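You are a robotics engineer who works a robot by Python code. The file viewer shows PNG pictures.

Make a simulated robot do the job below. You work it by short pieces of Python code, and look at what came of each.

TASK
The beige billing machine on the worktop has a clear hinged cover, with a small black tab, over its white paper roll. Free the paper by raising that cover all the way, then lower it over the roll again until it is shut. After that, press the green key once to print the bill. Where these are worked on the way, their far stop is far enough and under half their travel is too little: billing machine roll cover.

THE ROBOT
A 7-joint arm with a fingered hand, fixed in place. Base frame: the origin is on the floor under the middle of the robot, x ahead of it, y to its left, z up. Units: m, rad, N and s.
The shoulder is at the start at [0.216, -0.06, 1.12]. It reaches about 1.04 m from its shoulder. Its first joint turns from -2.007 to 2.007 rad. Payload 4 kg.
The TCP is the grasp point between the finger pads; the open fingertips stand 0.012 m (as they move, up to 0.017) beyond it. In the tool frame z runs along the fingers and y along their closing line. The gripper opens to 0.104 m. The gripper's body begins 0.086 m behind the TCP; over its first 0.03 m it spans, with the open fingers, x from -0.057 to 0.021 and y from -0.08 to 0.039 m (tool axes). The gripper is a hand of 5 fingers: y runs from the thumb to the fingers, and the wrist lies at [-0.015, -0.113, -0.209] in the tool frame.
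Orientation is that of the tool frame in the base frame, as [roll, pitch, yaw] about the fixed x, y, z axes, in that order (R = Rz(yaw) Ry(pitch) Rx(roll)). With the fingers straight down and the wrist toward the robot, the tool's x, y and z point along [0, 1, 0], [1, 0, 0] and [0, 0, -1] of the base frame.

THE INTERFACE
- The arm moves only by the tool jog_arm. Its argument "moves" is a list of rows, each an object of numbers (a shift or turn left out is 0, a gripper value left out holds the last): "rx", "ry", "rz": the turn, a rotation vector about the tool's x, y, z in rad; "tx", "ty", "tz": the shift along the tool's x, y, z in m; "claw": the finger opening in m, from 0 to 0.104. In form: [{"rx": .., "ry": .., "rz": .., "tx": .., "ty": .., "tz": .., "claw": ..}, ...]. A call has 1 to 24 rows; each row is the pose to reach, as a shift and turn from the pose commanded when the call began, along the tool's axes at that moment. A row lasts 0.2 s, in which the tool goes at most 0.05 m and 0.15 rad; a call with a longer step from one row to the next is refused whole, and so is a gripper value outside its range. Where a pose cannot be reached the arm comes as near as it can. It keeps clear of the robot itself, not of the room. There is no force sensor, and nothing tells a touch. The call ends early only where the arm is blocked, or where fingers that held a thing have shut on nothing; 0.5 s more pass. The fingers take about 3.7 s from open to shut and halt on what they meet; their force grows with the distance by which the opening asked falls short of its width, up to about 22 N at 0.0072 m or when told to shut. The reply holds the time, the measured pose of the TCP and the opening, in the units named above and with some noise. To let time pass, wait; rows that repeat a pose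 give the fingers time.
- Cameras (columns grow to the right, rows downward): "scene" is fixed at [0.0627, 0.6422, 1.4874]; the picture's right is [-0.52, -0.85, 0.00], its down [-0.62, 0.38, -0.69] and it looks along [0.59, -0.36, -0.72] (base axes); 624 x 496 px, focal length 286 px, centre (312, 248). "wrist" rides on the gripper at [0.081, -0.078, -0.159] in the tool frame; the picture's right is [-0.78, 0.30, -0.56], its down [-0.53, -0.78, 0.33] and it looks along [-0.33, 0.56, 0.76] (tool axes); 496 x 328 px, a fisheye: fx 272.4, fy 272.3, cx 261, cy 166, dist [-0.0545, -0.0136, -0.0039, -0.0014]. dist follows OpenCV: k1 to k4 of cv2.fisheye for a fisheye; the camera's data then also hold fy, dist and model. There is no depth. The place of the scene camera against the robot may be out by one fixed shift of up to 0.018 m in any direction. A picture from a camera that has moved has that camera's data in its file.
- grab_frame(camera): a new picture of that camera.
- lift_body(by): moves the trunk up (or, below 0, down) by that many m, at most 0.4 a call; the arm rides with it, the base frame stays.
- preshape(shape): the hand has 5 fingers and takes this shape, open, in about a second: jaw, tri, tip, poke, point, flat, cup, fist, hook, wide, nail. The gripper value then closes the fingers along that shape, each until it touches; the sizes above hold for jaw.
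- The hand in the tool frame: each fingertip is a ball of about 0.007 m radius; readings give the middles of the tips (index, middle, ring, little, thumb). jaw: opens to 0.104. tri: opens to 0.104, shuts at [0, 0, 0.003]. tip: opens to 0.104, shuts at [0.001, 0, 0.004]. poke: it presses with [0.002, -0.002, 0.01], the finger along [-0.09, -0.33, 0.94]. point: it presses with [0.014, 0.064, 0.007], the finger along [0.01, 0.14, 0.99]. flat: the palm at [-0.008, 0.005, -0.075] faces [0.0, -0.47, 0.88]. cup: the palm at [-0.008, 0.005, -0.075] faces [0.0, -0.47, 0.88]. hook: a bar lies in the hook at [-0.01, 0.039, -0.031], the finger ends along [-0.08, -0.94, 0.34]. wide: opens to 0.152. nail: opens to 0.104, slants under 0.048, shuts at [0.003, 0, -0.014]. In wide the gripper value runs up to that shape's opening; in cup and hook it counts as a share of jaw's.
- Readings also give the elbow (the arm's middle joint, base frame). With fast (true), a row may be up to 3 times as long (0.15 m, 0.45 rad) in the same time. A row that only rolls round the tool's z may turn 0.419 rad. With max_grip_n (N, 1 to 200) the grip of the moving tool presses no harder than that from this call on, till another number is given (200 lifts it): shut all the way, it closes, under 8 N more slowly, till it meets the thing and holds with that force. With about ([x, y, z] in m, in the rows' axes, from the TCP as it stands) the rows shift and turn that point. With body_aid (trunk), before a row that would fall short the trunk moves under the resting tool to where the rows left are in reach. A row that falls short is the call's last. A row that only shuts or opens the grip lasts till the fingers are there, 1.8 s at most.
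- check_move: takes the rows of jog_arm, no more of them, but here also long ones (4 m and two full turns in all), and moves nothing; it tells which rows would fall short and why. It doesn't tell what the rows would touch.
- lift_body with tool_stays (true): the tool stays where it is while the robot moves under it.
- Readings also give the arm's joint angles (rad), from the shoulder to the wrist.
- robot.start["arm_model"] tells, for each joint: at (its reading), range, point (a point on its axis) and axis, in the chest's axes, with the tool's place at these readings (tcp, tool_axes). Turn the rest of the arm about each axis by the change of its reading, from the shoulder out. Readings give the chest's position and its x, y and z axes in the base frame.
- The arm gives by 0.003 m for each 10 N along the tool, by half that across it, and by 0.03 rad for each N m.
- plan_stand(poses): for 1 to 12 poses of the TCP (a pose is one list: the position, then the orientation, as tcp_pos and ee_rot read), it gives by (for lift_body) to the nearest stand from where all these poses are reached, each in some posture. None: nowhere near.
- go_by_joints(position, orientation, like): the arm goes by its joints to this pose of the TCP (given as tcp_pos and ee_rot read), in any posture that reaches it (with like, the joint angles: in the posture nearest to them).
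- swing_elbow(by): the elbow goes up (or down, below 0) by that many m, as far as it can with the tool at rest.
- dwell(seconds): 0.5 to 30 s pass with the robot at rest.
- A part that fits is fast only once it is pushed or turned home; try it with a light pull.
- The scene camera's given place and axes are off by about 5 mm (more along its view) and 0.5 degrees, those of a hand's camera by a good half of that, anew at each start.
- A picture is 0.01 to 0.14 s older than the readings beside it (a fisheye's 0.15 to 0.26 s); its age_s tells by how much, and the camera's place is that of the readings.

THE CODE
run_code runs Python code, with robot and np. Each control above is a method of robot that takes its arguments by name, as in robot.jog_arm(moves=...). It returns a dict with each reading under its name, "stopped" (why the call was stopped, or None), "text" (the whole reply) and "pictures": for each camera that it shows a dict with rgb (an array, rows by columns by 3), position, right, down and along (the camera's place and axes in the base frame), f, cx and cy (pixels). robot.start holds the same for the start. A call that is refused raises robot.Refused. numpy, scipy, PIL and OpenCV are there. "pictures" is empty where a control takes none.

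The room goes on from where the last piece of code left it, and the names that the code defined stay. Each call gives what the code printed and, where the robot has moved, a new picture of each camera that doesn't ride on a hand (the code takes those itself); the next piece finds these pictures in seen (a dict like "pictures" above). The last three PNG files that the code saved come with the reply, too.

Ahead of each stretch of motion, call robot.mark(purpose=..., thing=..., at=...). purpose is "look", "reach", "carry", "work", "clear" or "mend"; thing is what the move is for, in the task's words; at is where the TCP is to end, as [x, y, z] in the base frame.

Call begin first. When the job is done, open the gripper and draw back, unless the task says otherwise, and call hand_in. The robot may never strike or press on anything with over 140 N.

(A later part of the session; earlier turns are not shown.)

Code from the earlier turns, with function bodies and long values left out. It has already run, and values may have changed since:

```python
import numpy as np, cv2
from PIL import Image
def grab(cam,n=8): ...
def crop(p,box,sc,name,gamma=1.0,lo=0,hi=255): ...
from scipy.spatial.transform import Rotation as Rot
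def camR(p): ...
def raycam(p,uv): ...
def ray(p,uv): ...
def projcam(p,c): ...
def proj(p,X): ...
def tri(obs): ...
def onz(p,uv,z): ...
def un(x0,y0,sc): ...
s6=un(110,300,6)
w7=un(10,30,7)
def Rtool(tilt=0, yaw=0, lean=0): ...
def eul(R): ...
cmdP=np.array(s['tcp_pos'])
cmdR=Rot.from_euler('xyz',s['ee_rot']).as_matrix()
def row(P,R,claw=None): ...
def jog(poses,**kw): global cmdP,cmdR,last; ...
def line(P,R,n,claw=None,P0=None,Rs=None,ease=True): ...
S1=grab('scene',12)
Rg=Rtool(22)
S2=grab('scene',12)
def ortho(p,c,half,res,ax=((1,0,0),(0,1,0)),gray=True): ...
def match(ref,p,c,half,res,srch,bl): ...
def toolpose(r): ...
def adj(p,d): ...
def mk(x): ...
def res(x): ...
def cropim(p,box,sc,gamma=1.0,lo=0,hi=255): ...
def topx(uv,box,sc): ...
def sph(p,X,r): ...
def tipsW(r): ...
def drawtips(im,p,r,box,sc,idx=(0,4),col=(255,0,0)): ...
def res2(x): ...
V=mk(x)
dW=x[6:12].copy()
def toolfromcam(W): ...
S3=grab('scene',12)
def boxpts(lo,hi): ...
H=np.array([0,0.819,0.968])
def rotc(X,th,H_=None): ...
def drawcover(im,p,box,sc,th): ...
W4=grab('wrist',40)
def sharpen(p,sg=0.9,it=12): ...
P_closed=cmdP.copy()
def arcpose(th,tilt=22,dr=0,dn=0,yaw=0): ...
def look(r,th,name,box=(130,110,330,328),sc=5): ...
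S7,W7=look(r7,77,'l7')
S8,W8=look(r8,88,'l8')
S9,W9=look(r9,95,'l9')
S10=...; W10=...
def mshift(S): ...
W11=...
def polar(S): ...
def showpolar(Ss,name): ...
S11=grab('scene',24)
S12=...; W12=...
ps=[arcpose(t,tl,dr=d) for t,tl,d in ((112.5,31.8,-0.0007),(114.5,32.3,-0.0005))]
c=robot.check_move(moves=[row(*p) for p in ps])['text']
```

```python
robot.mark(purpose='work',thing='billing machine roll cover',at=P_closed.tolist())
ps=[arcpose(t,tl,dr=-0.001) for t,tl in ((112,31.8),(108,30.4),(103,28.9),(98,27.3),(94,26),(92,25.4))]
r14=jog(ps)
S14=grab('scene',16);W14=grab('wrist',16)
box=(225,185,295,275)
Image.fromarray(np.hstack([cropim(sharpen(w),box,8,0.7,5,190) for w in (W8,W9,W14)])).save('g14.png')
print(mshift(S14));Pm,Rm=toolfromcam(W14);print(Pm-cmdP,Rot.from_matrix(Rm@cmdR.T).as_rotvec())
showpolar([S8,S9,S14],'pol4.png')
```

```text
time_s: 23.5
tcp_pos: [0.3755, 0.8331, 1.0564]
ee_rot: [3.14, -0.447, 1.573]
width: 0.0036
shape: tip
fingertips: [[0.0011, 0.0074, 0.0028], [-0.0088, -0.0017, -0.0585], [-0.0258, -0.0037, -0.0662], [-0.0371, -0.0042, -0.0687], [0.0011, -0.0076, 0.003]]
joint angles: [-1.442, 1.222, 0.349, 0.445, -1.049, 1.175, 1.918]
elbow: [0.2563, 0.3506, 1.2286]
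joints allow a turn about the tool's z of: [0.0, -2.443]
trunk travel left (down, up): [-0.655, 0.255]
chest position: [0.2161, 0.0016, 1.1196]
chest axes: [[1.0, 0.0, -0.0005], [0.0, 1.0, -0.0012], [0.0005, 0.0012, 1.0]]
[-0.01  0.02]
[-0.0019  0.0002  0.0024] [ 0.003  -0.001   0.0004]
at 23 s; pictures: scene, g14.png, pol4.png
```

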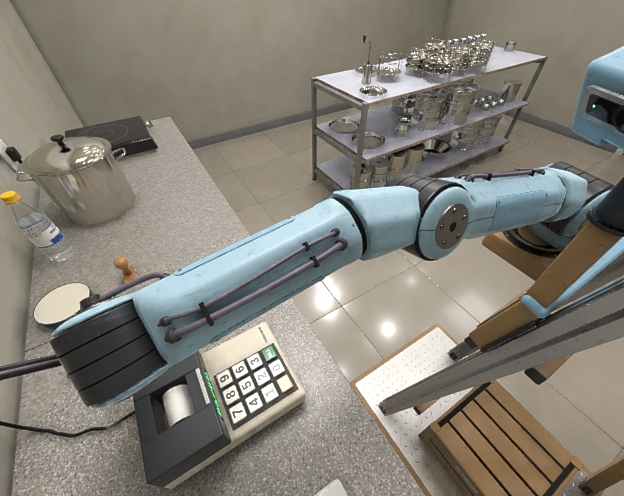

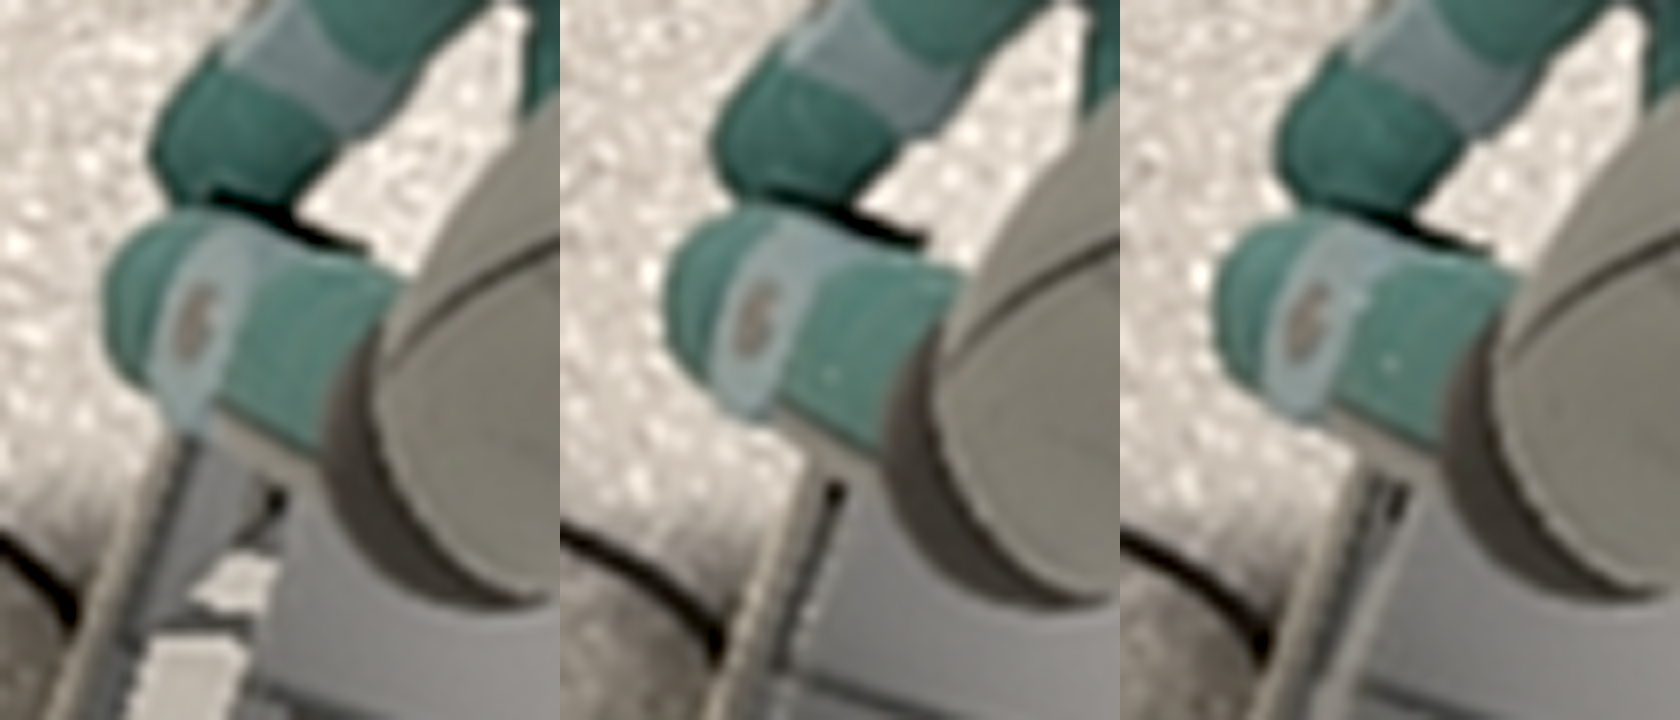

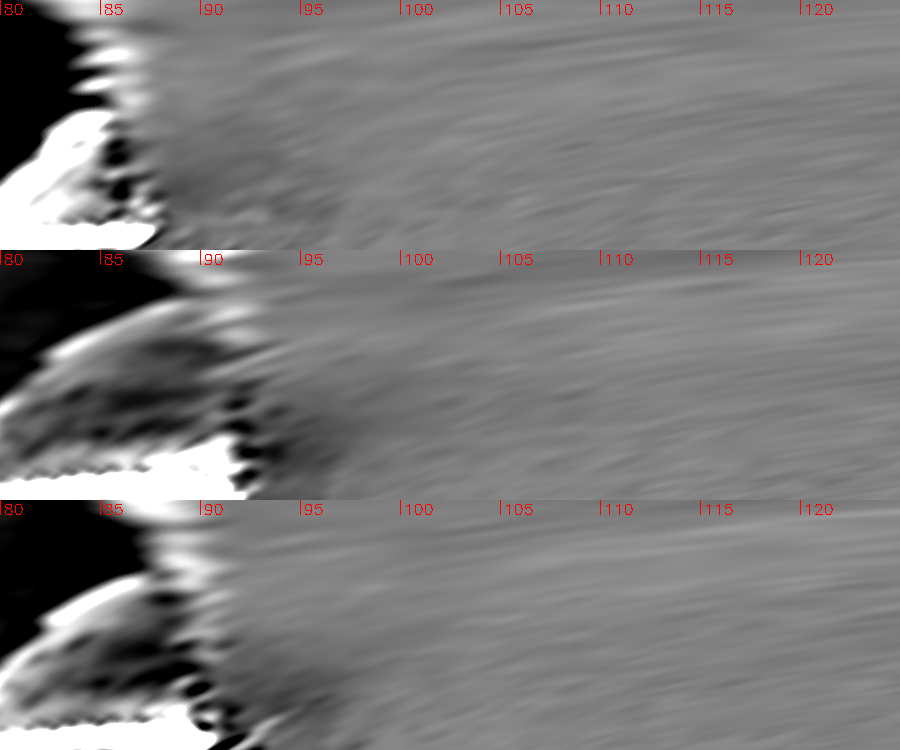

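```python
ths=[89,84,78,71,64,57,50,43,36,29,22,16,11,7,4,1.5,0]
ps=[arcpose(t,np.interp(t,[0,70,92],[22,22,25.4]),dr=np.interp(t,[0,60,92],[0,-0.0005,-0.001])) for t in ths]
r15=jog(ps)
S15,W15=look(r15,0,'l15')
box=(200,185,300,285)
Image.fromarray(np.hstack([cropim(sharpen(w),box,8,0.7,5,130) for w in (W4,W15)])).save('g15.png')
print(mshift(S15))
```

```text
time_s: 27.3
tcp_pos: [0.3753, 0.7303, 0.9839]
ee_rot: [-3.14, -0.385, 1.568]
width: 0.0045
shape: tip
fingertips: [[0.0019, 0.0056, 0.0037], [-0.0088, -0.0017, -0.0585], [-0.0258, -0.0037, -0.0662], [-0.0371, -0.0042, -0.0687], [0.0009, -0.0065, 0.0018]]
joint angles: [-1.358, 0.934, 0.274, 1.234, -1.162, 0.929, 2.334]
elbow: [0.2853, 0.2967, 1.3451]
joints allow a turn about the tool's z of: [1.047, -3.316]
trunk travel left (down, up): [-0.655, 0.255]
chest position: [0.2164, 0.0005, 1.1184]
chest axes: [[1.0, -0.0001, -0.0006], [0.0, 1.0, -0.001], [0.0006, 0.001, 1.0]]
tool [0.3749 0.7306 0.9854] cmd [0.3768 0.731  0.9818]
[0.04 0.06]
at 27 s; pictures: scene, l15_w.png, l15_s.png, g15.png
```

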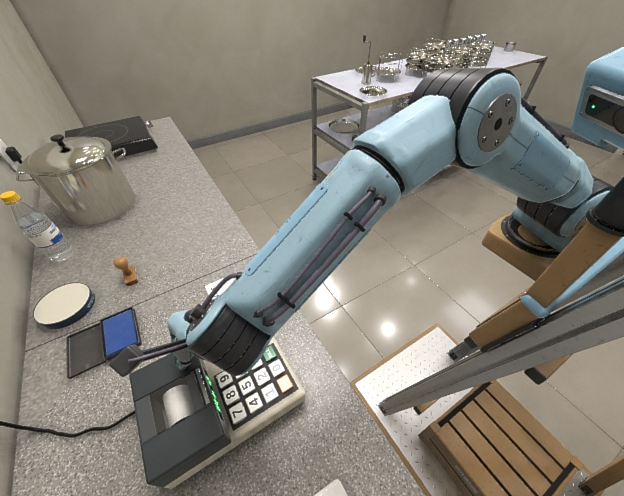

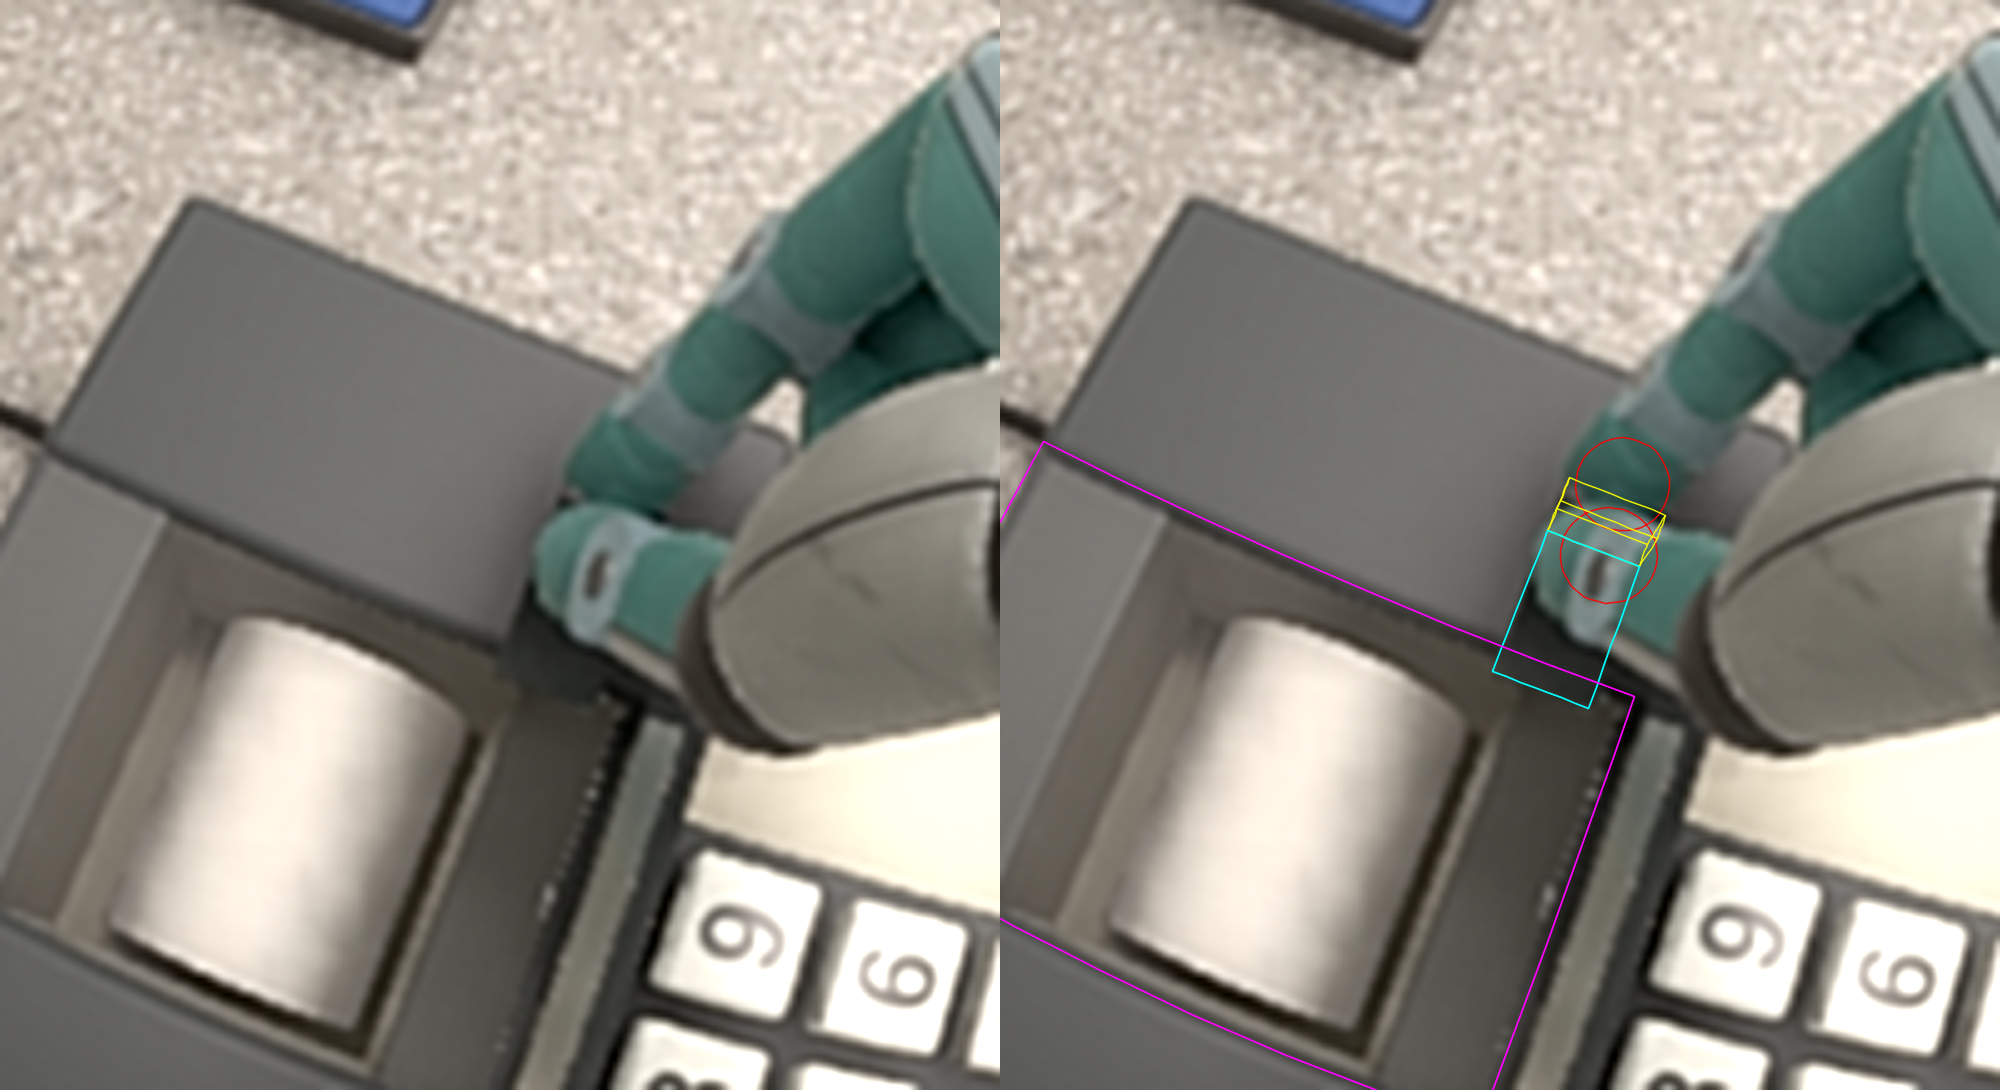

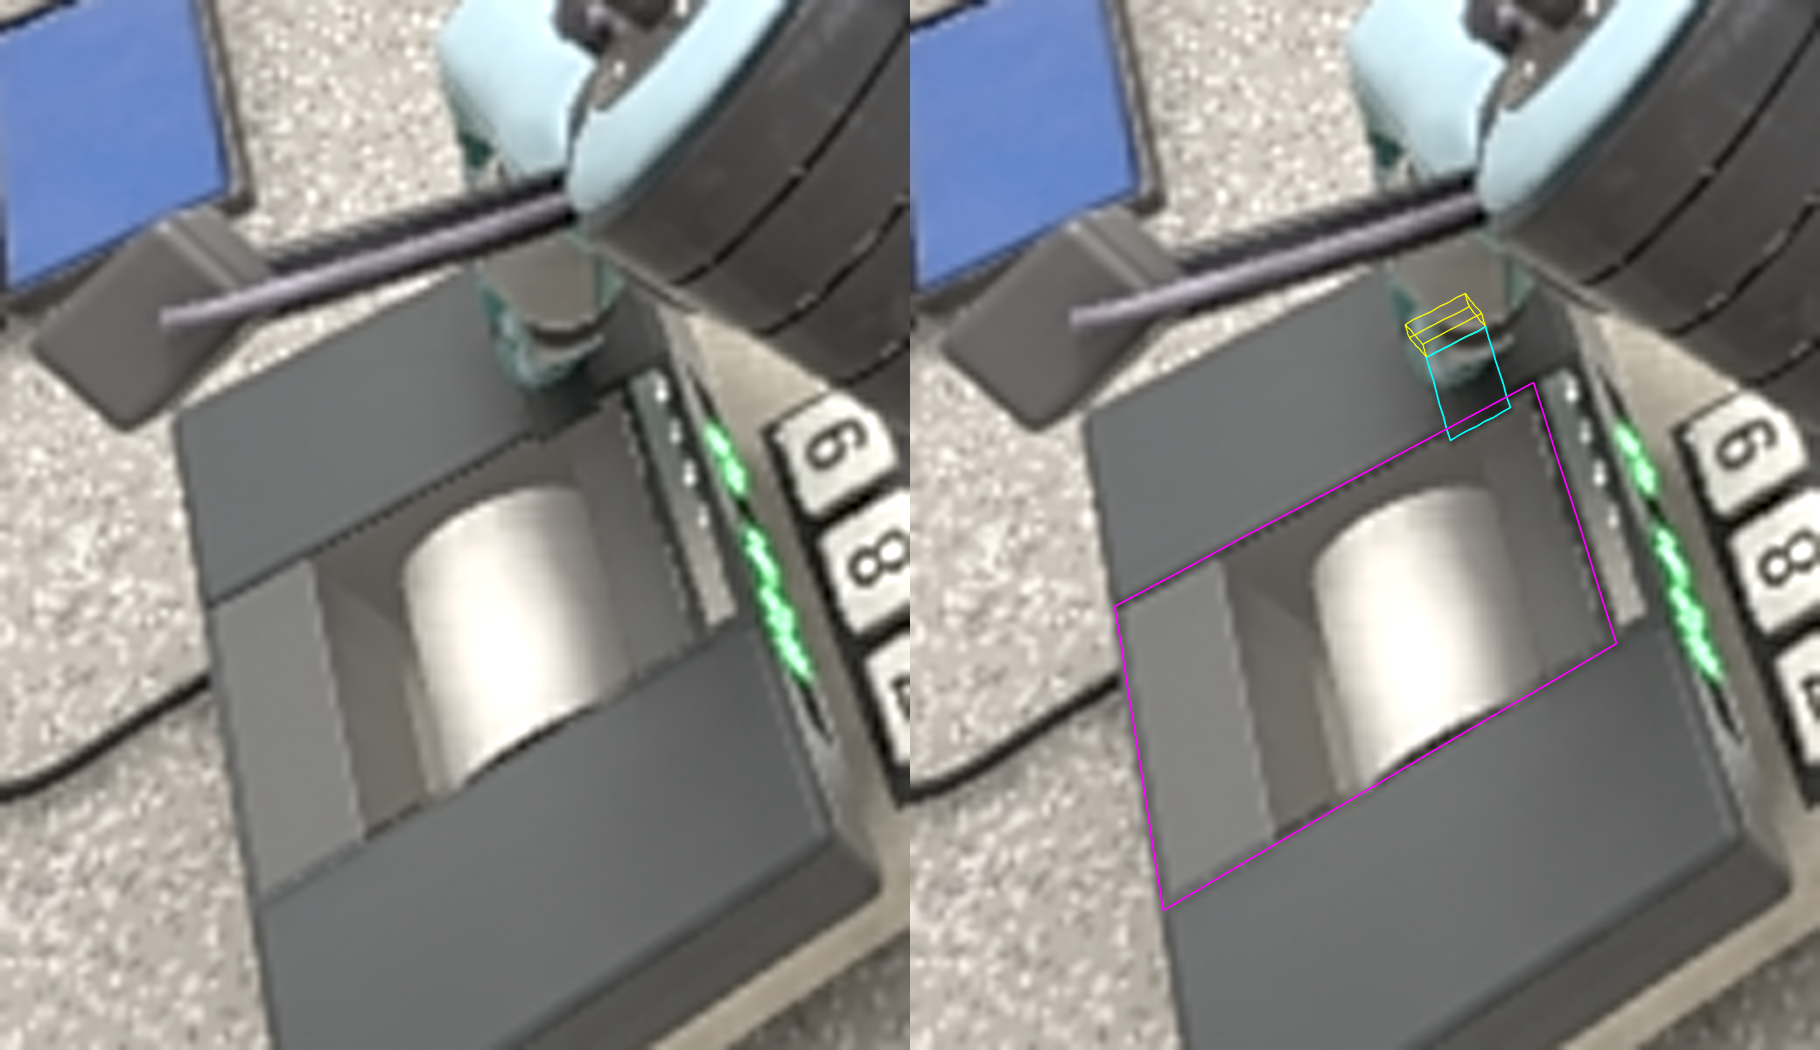

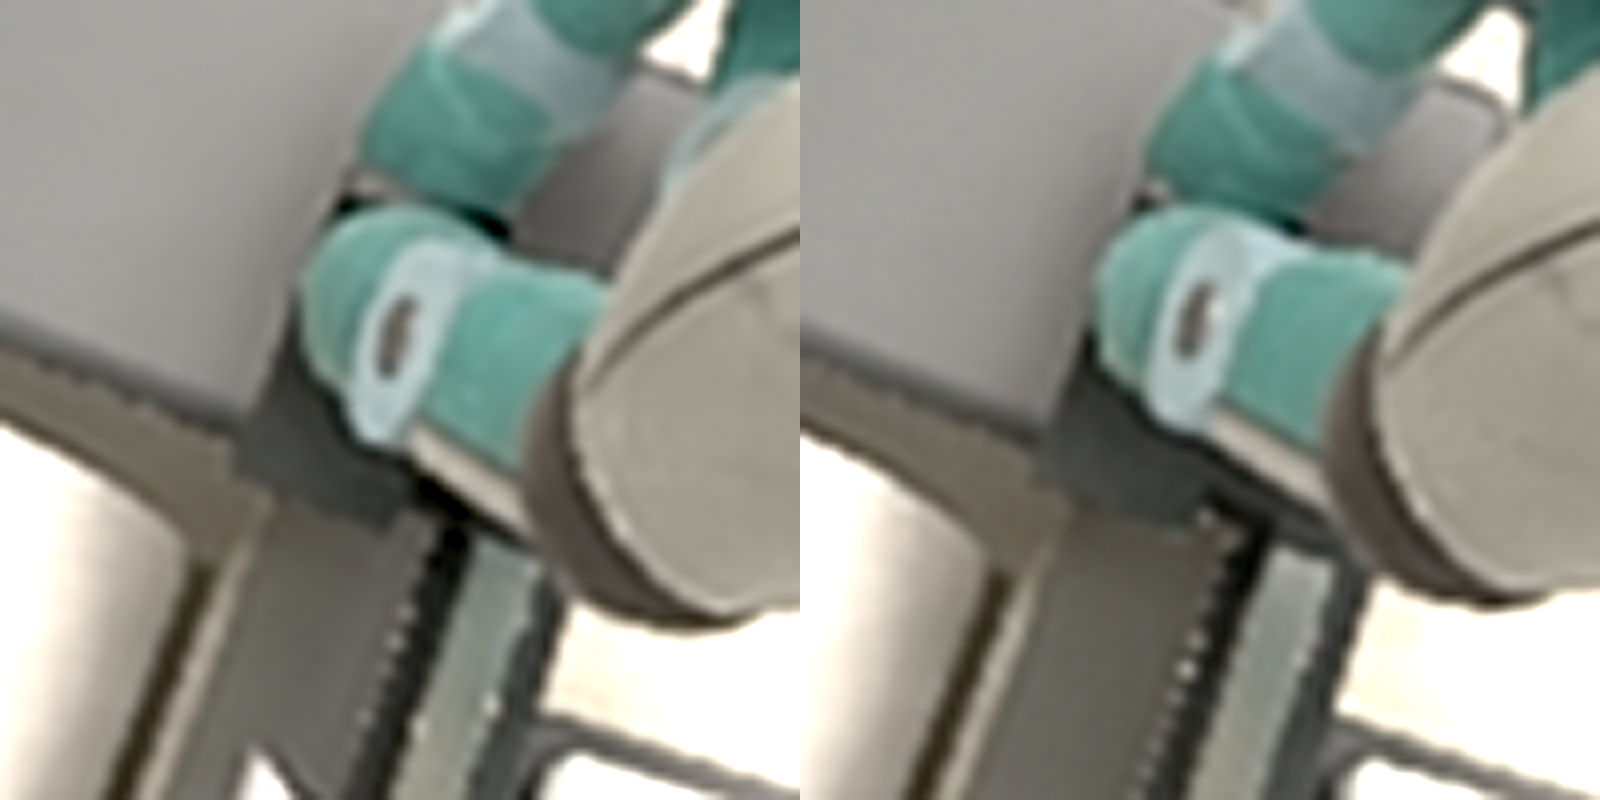

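```python
S15=grab('scene',24)
box=(160,360,220,430)
Image.fromarray(np.hstack([cropim(w,box,11,0.8,20,130) for w in (S2,S3,S15)])).save('c15.png')
```

```text
at 27 s; pictures: c15.png
```

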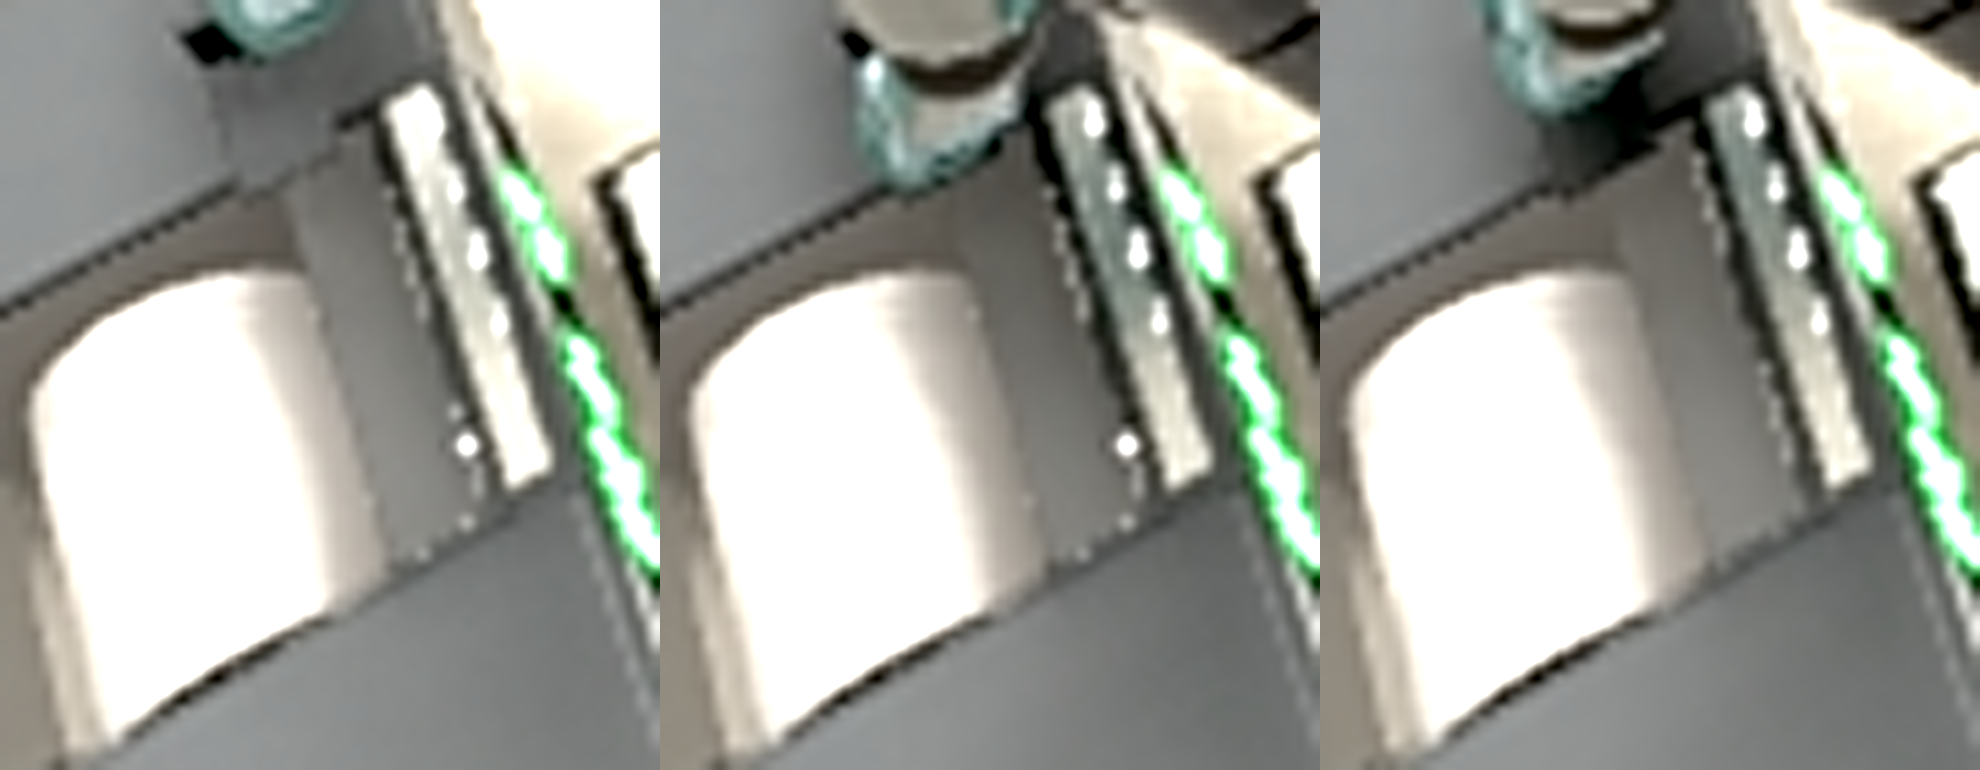

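```python
robot.mark(purpose='clear',thing='billing machine roll cover',at=(P_closed+[0,-0.01,0.03]).tolist())
r=jog([(P_closed+[-0.001,0,0.001],Rg,0.02)])
K=np.array([0.3312,0.5886,0.9255]);Rk=Rtool(5);tipk=np.array([0.002,-0.002,0.01])
Pk=K-Rk@tipk
robot.mark(purpose='reach',thing='green key',at=Pk.tolist())
A=cmdP.copy();Dd=Pk+[0.001,0,0.04]
B=A+[0,-0.012,0.065];Cc=Dd+[0.005,0.02,0.06]
ps=[];n=12
for i in range(1,n+1):
    u=i/n;u=0.4*u+0.6*(3*u*u-2*u**3)
    ps.append(((1-u)**3*A+3*u*(1-u)**2*B+3*u*u*(1-u)*Cc+u**3*Dd,Rtool(22-17*u),0.02))
if r['width']>0.012:
    r16=jog(ps)
    r16=robot.preshape(shape='poke');print(r16['text'])
    S16=grab('scene',16);W16=grab('wrist',16)
    box=(150,130,350,328);p=adj(W16,dW);im=cropim(sharpen(W16,0.9,6),box,6,0.8,0,255);drawtips(im,p,r16,box,6)
    for X,col in((K,(255,0,255)),(np.r_[tipsW(r16)[0][:2],K[2]],(255,0,0))):
        cv2.drawMarker(im,tuple(int(v) for v in topx(proj(p,X)[0],box,6)),col,cv2.MARKER_CROSS,20,2)
    Image.fromarray(im).save('k16.png')
    box=(160,345,225,430)
    Image.fromarray(np.hstack([cropim(w,box,11,0.8,20,130) for w in (S1,S16)])).save('c16.png')
    print(toolfromcam(W16)[0],cmdP,tipsW(r16),mshift(S16))
```

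```text
time_s: 28.0
tcp_pos: [0.3752, 0.7305, 0.9837]
ee_rot: [-3.142, -0.385, 1.571]
width: 0.0072
shape: tip
fingertips: [[0.0018, 0.0091, 0.0029], [-0.0088, -0.0017, -0.0585], [-0.0258, -0.0037, -0.0662], [-0.0371, -0.0042, -0.0687], [0.0007, -0.0076, 0.0021]]
joint angles: [-1.358, 0.935, 0.276, 1.23, -1.161, 0.93, 2.33]
elbow: [0.2805, 0.2995, 1.3387]
joints allow a turn about the tool's z of: [0.873, -3.316]
trunk travel left (down, up): [-0.655, 0.255]
chest position: [0.2164, 0.0005, 1.1184]
chest axes: [[1.0, 0.0, -0.0006], [0.0, 1.0, -0.001], [0.0006, 0.001, 1.0]]
at 28 s; pictures: scene
```

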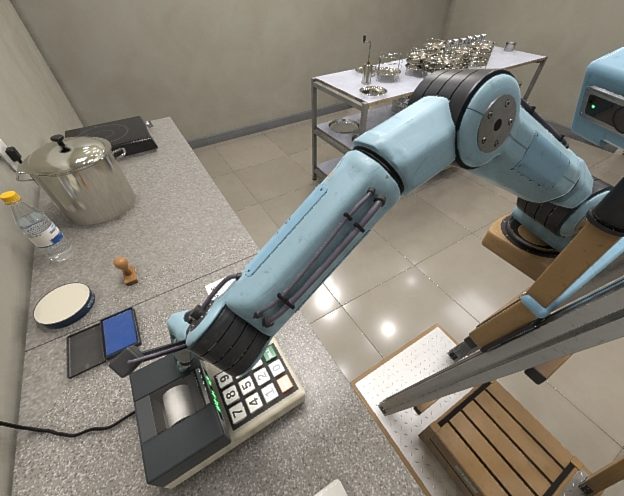

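```python
print(robot.check_move(moves=[{'tx':0.0}])['text'])
Wt=grab('wrist',12);box=(200,170,300,285)
Image.fromarray(cropim(sharpen(Wt),box,8,0.7,5,130)).save('g16.png')
```

```text
every row is in reach
fingertips at the last pose, as now bent (base frame): [[0.388, 0.733, 0.982], [0.372, 0.701, 1.034], [0.37, 0.683, 1.035], [0.369, 0.67, 1.034], [0.362, 0.732, 0.982]]
at 28 s; pictures: scene, g16.png
```

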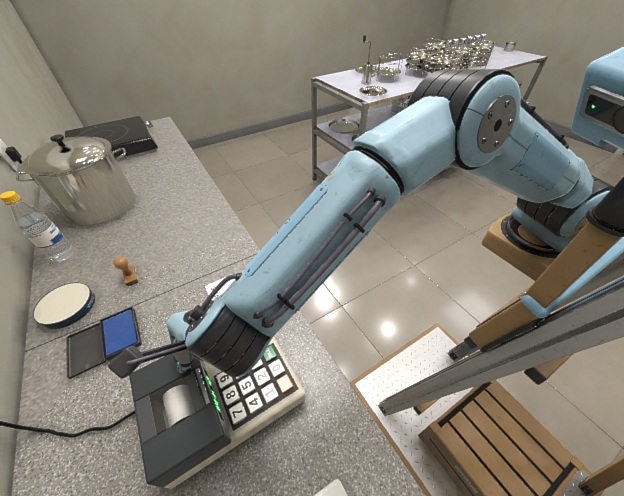

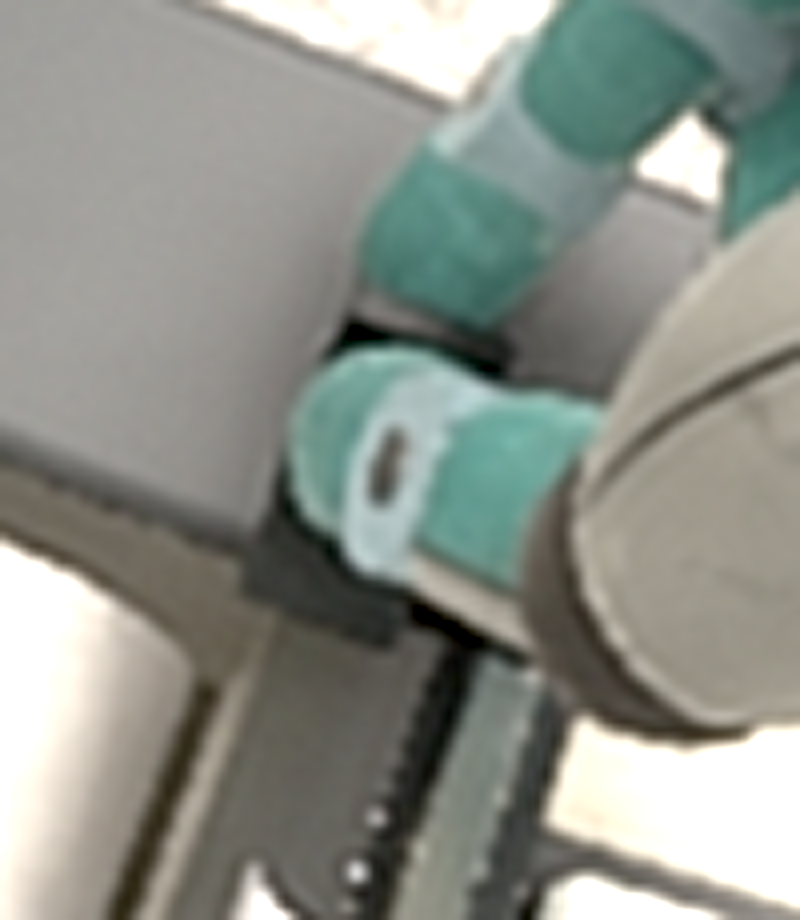

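```python
robot.mark(purpose='reach',thing='green key',at=Pk.tolist())
r16=jog(ps)
r16=robot.preshape(shape='poke');print(r16['text'])
S16=grab('scene',16);W16=grab('wrist',16)
box=(150,130,350,328);p=adj(W16,dW);im=cropim(sharpen(W16,0.9,6),box,6,0.8,0,255);drawtips(im,p,r16,box,6)
for X,col in((K,(255,0,255)),(np.r_[tipsW(r16)[0][:2],K[2]],(255,0,0))):
    cv2.drawMarker(im,tuple(int(v) for v in topx(proj(p,X)[0],box,6)),col,cv2.MARKER_CROSS,20,2)
Image.fromarray(im).save('k16.png')
box=(160,345,225,430)
Image.fromarray(np.hstack([cropim(w,box,11,0.8,20,130) for w in (S1,S16)])).save('c16.png')
print(toolfromcam(W16)[0],cmdP,tipsW(r16),mshift(S16))
```

```text
time_s: 31.1
tcp_pos: [0.3336, 0.584, 0.9762]
ee_rot: [3.137, -0.088, 1.573]
width: 0.0186
shape: tip
fingertips: [[-0.0001, 0.0162, 0.0038], [-0.0084, -0.0045, -0.0469], [-0.025, -0.0075, -0.0549], [-0.0353, -0.0092, -0.0619], [-0.0001, -0.018, 0.0024]]
joint angles: [-1.347, 0.74, 0.325, 1.611, -1.059, 1.065, 2.278]
elbow: [0.2704, 0.2508, 1.4071]
joints allow a turn about the tool's z of: [1.92, -4.887]
trunk travel left (down, up): [-0.655, 0.255]
chest position: [0.2163, 0.0004, 1.1182]
chest axes: [[1.0, 0.0, -0.0006], [0.0, 1.0, -0.0009], [0.0006, 0.0009, 1.0]]
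time_s: 32.7
tcp_pos: [0.3333, 0.584, 0.9761]
ee_rot: [3.137, -0.088, 1.573]
width: 0.0
shape: poke
fingertips: [[0.0016, 0.0044, 0.0033], [-0.0087, -0.0034, -0.0454], [-0.0253, -0.0071, -0.0526], [-0.0387, -0.0078, -0.055], [0.0102, 0.0001, -0.0395]]
joint angles: [-1.347, 0.74, 0.325, 1.611, -1.059, 1.065, 2.278]
elbow: [0.277, 0.2491, 1.4024]
trunk travel left (down, up): [-0.655, 0.255]
chest position: [0.2164, 0.0004, 1.1182]
chest axes: [[1.0, 0.0, -0.0006], [0.0, 1.0, -0.0009], [0.0006, 0.0009, 1.0]]
[0.3326 0.5829 0.9765] [0.3342 0.5857 0.9753] [[0.3377 0.5859 0.973 ]
 [0.3297 0.5713 1.0205]
 [0.326  0.5542 1.0262]
 [0.3253 0.5406 1.0274]
 [0.3332 0.5907 1.0163]] [ 0.05 -0.03]
at 33 s; pictures: scene, k16.png, c16.png
```

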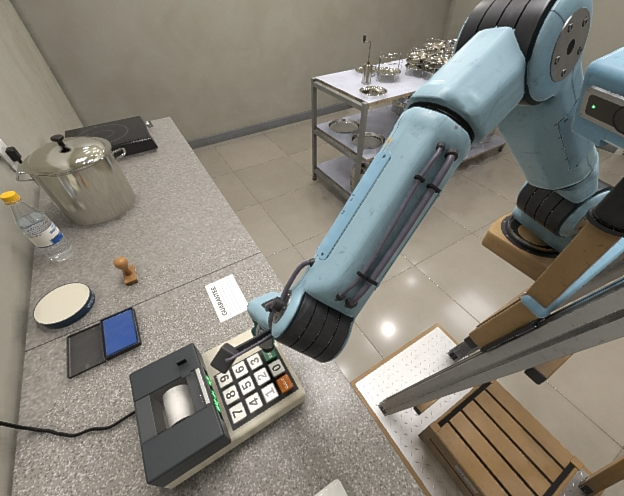

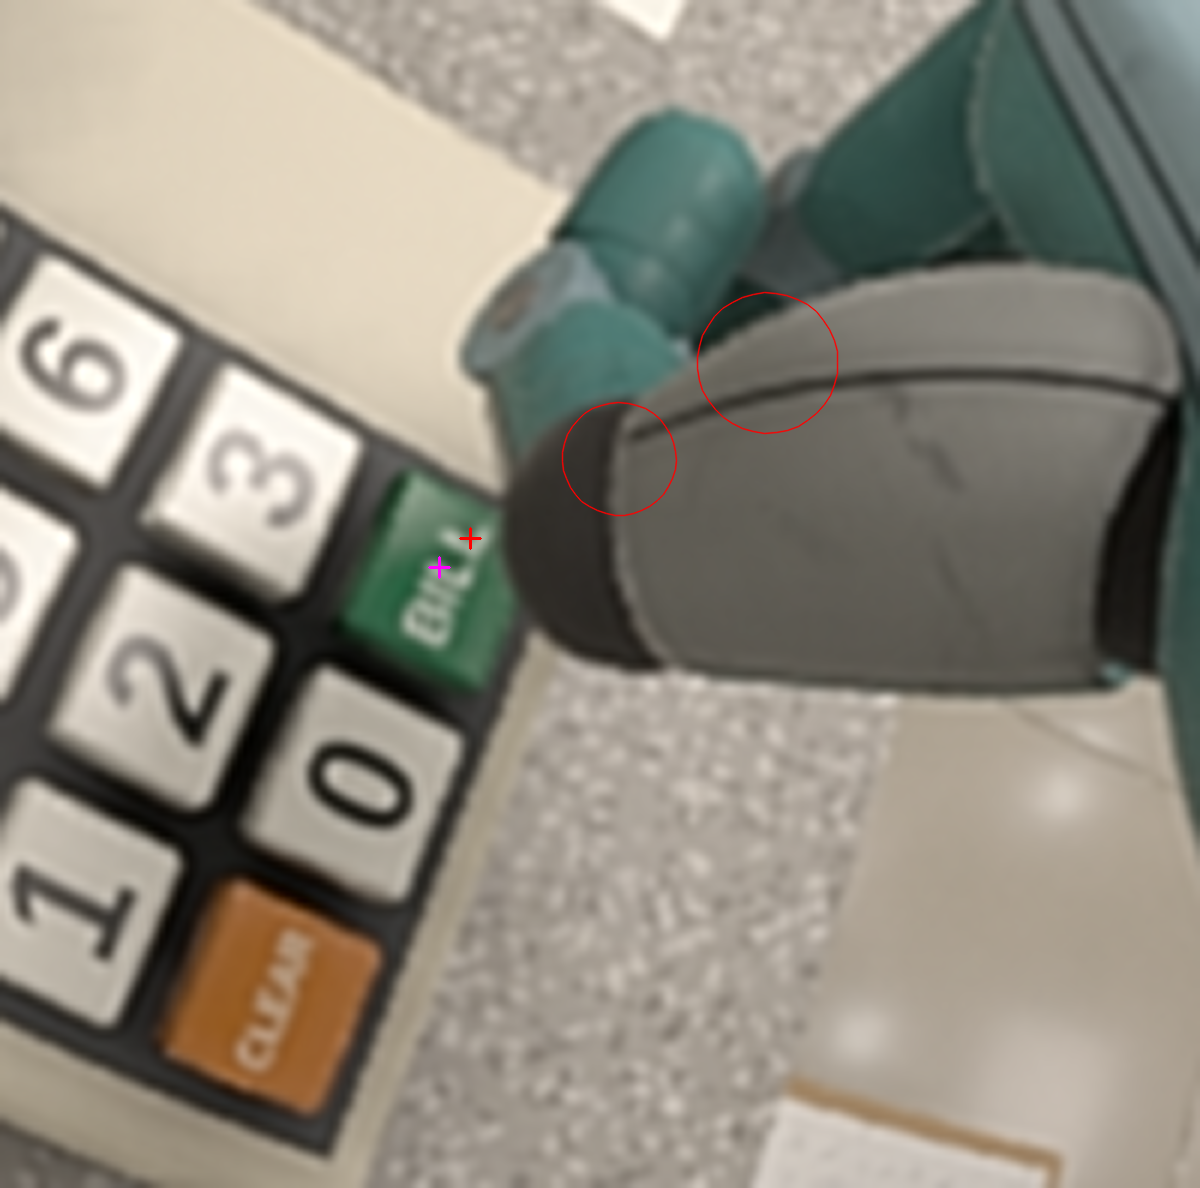

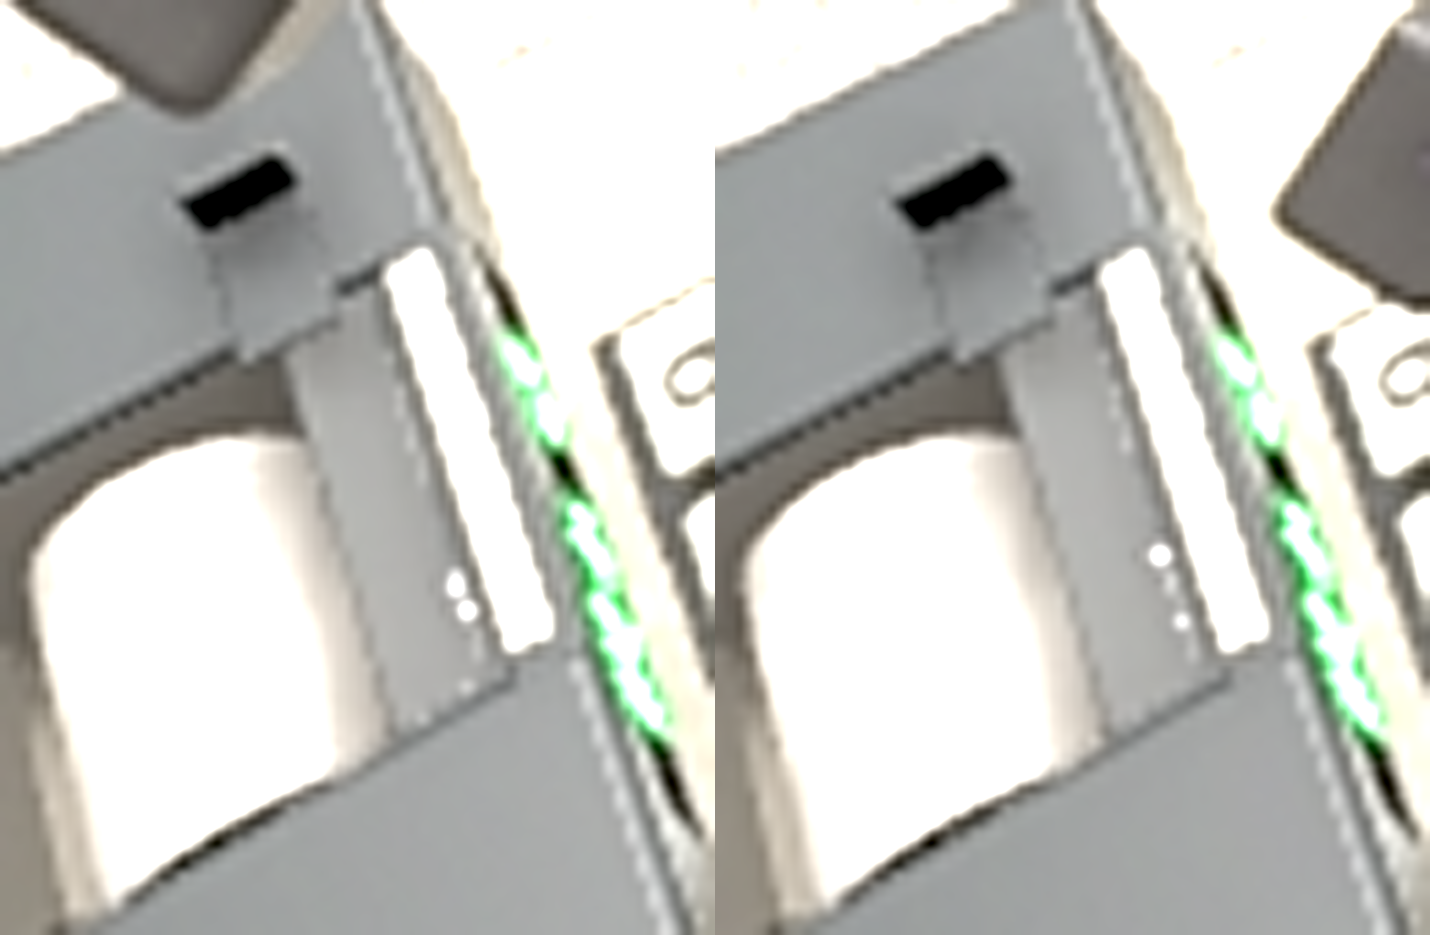

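```python
print(robot.check_move(moves=[{'tx':0.0}])['text'],cmdP)
W16=grab('wrist',20);p=adj(W16,dW);k6=un(150,130,6);k8=un(100,170,8)
for nm,a,b,c,d in(('green',k6(446,582),k8(975,545),s6(955,322),w7(775,712)),('0',k6(360,785),k8(901,730),s6(1000,408),w7(708,805)),('3',k6(262,478),k8(808,463),s6(870,372),w7(690,650)),('clear',k6(275,997),k8(826,918),s6(1048,502),w7(640,905))):
    print(nm,*tri([(p,a),(V['W1'],b),(V['S'],c),(V['W0'],d)]))
crop(W16,(0,0,496,328),3,'w16.png',0.8)
```

```text
every row is in reach
fingertips at the last pose, as now bent (base frame): [[0.337, 0.587, 0.972], [0.33, 0.572, 1.02], [0.326, 0.556, 1.026], [0.325, 0.542, 1.028], [0.333, 0.592, 1.016]] [0.3342 0.5857 0.9753]
green [0.3295 0.5887 0.9271] [array([-1.3, -1. ]), array([0.4, 0.8]), array([ 0.1, -0.4]), array([-0.1,  0. ])]
0 [0.2959 0.5887 0.9268] [array([-1.2, -0.6]), array([0.5, 0.5]), array([ 0.1, -0.3]), array([-0.1,  0. ])]
3 [0.329  0.6197 0.9282] [array([-1.6, -0.6]), array([0.2, 0.7]), array([ 0. , -0.7]), array([-0. ,  0.2])]
clear [0.2622 0.5887 0.9263] [array([-1.6, -0.4]), array([0.5, 0.4]), array([ 0.2, -0.4]), array([-0. , -0.1])]
at 33 s; pictures: scene, w16.png
```

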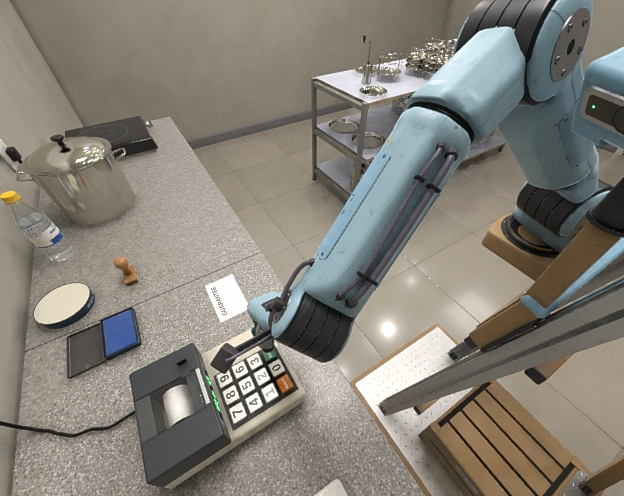

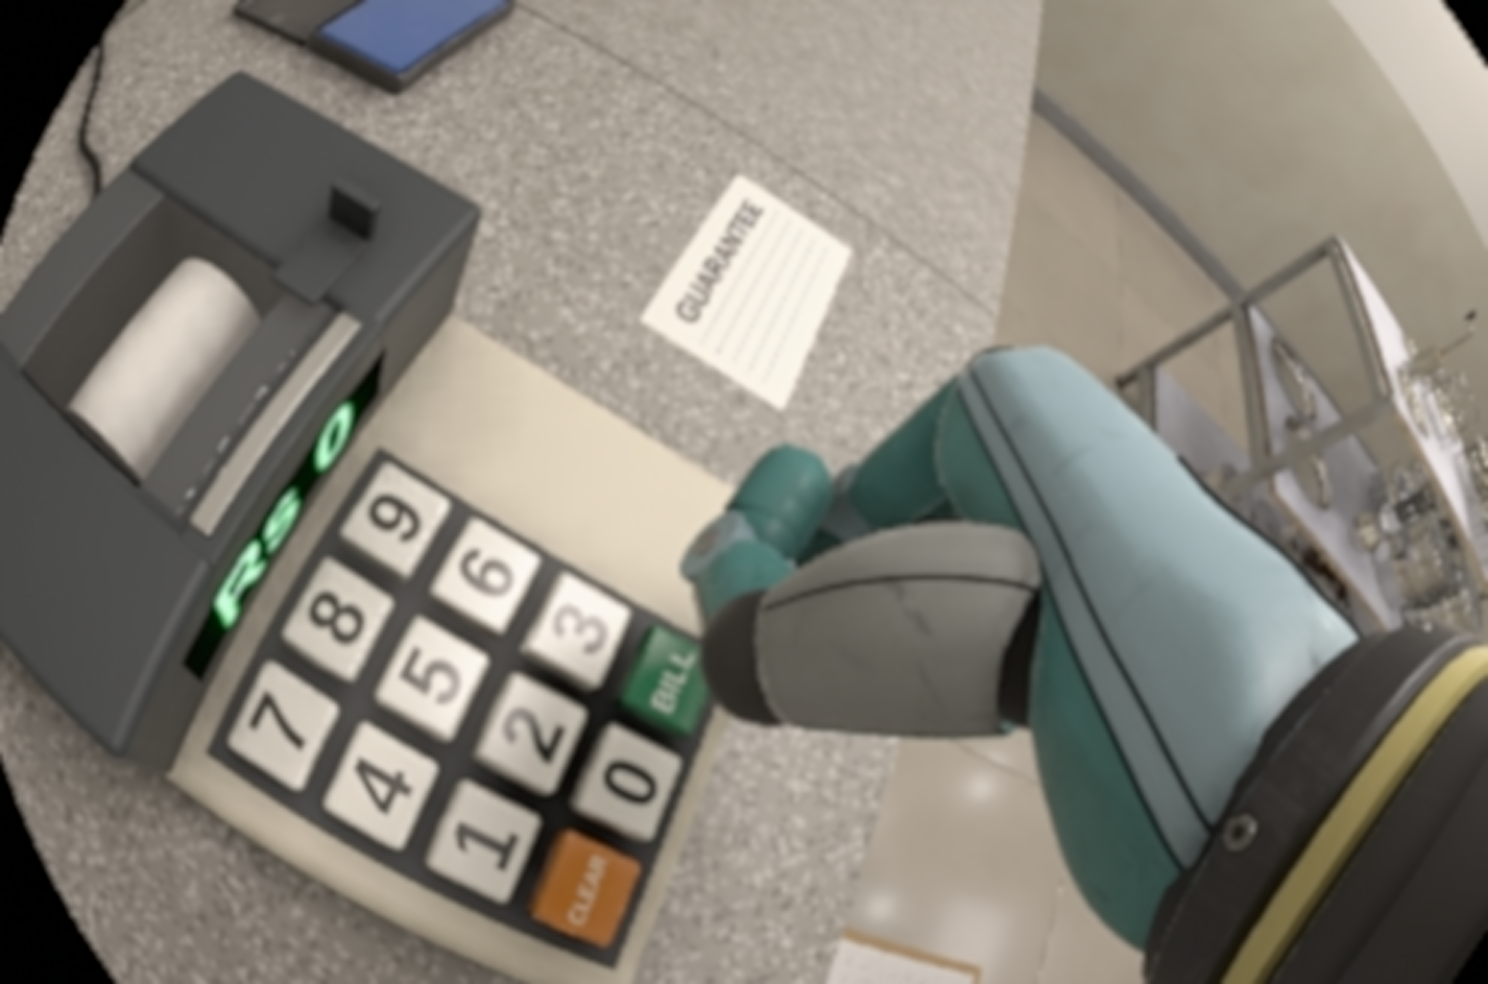

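```python
Ph=cmdP.copy();off=np.array([-0.004,0.003,0])
Pp=Ph+off+[0,0,-0.0455]
robot.mark(purpose='work',thing='green key',at=Pp.tolist())
ps=[(Ph+off*f+[0,0,-d],Rk) for f,d in ((0.3,0.005),(0.7,0.015),(1,0.026),(1,0.034),(1,0.039),(1,0.043),(1,0.0455))]
r17=jog(ps)
S17=grab('scene',4);W17=grab('wrist',4)
crop(W17,(0,0,496,328),3,'w17.png',0.8)
crop(S17,(120,300,330,496),6,'s17.png',0.8)
print(toolfromcam(W17)[0],cmdP)
```

```text
time_s: 34.7
tcp_pos: [0.3299, 0.5876, 0.933]
ee_rot: [3.137, -0.088, 1.573]
width: 0.0
shape: poke
fingertips: [[0.0022, -0.0003, 0.0033], [-0.0089, -0.0037, -0.0471], [-0.0251, -0.008, -0.0549], [-0.0373, -0.0084, -0.0619], [0.0055, -0.003, -0.0411]]
joint angles: [-1.375, 0.812, 0.293, 1.607, -1.094, 1.025, 2.344]
elbow: [0.2692, 0.2693, 1.3814]
joints allow a turn about the tool's z of: [1.92, -4.887]
trunk travel left (down, up): [-0.655, 0.255]
chest position: [0.2163, 0.0003, 1.1182]
chest axes: [[1.0, 0.0, -0.0005], [0.0, 1.0, -0.0008], [0.0005, 0.0008, 1.0]]
[0.3293 0.5866 0.9319] [0.3302 0.5887 0.9298]
at 35 s; pictures: scene, w17.png, s17.png
```

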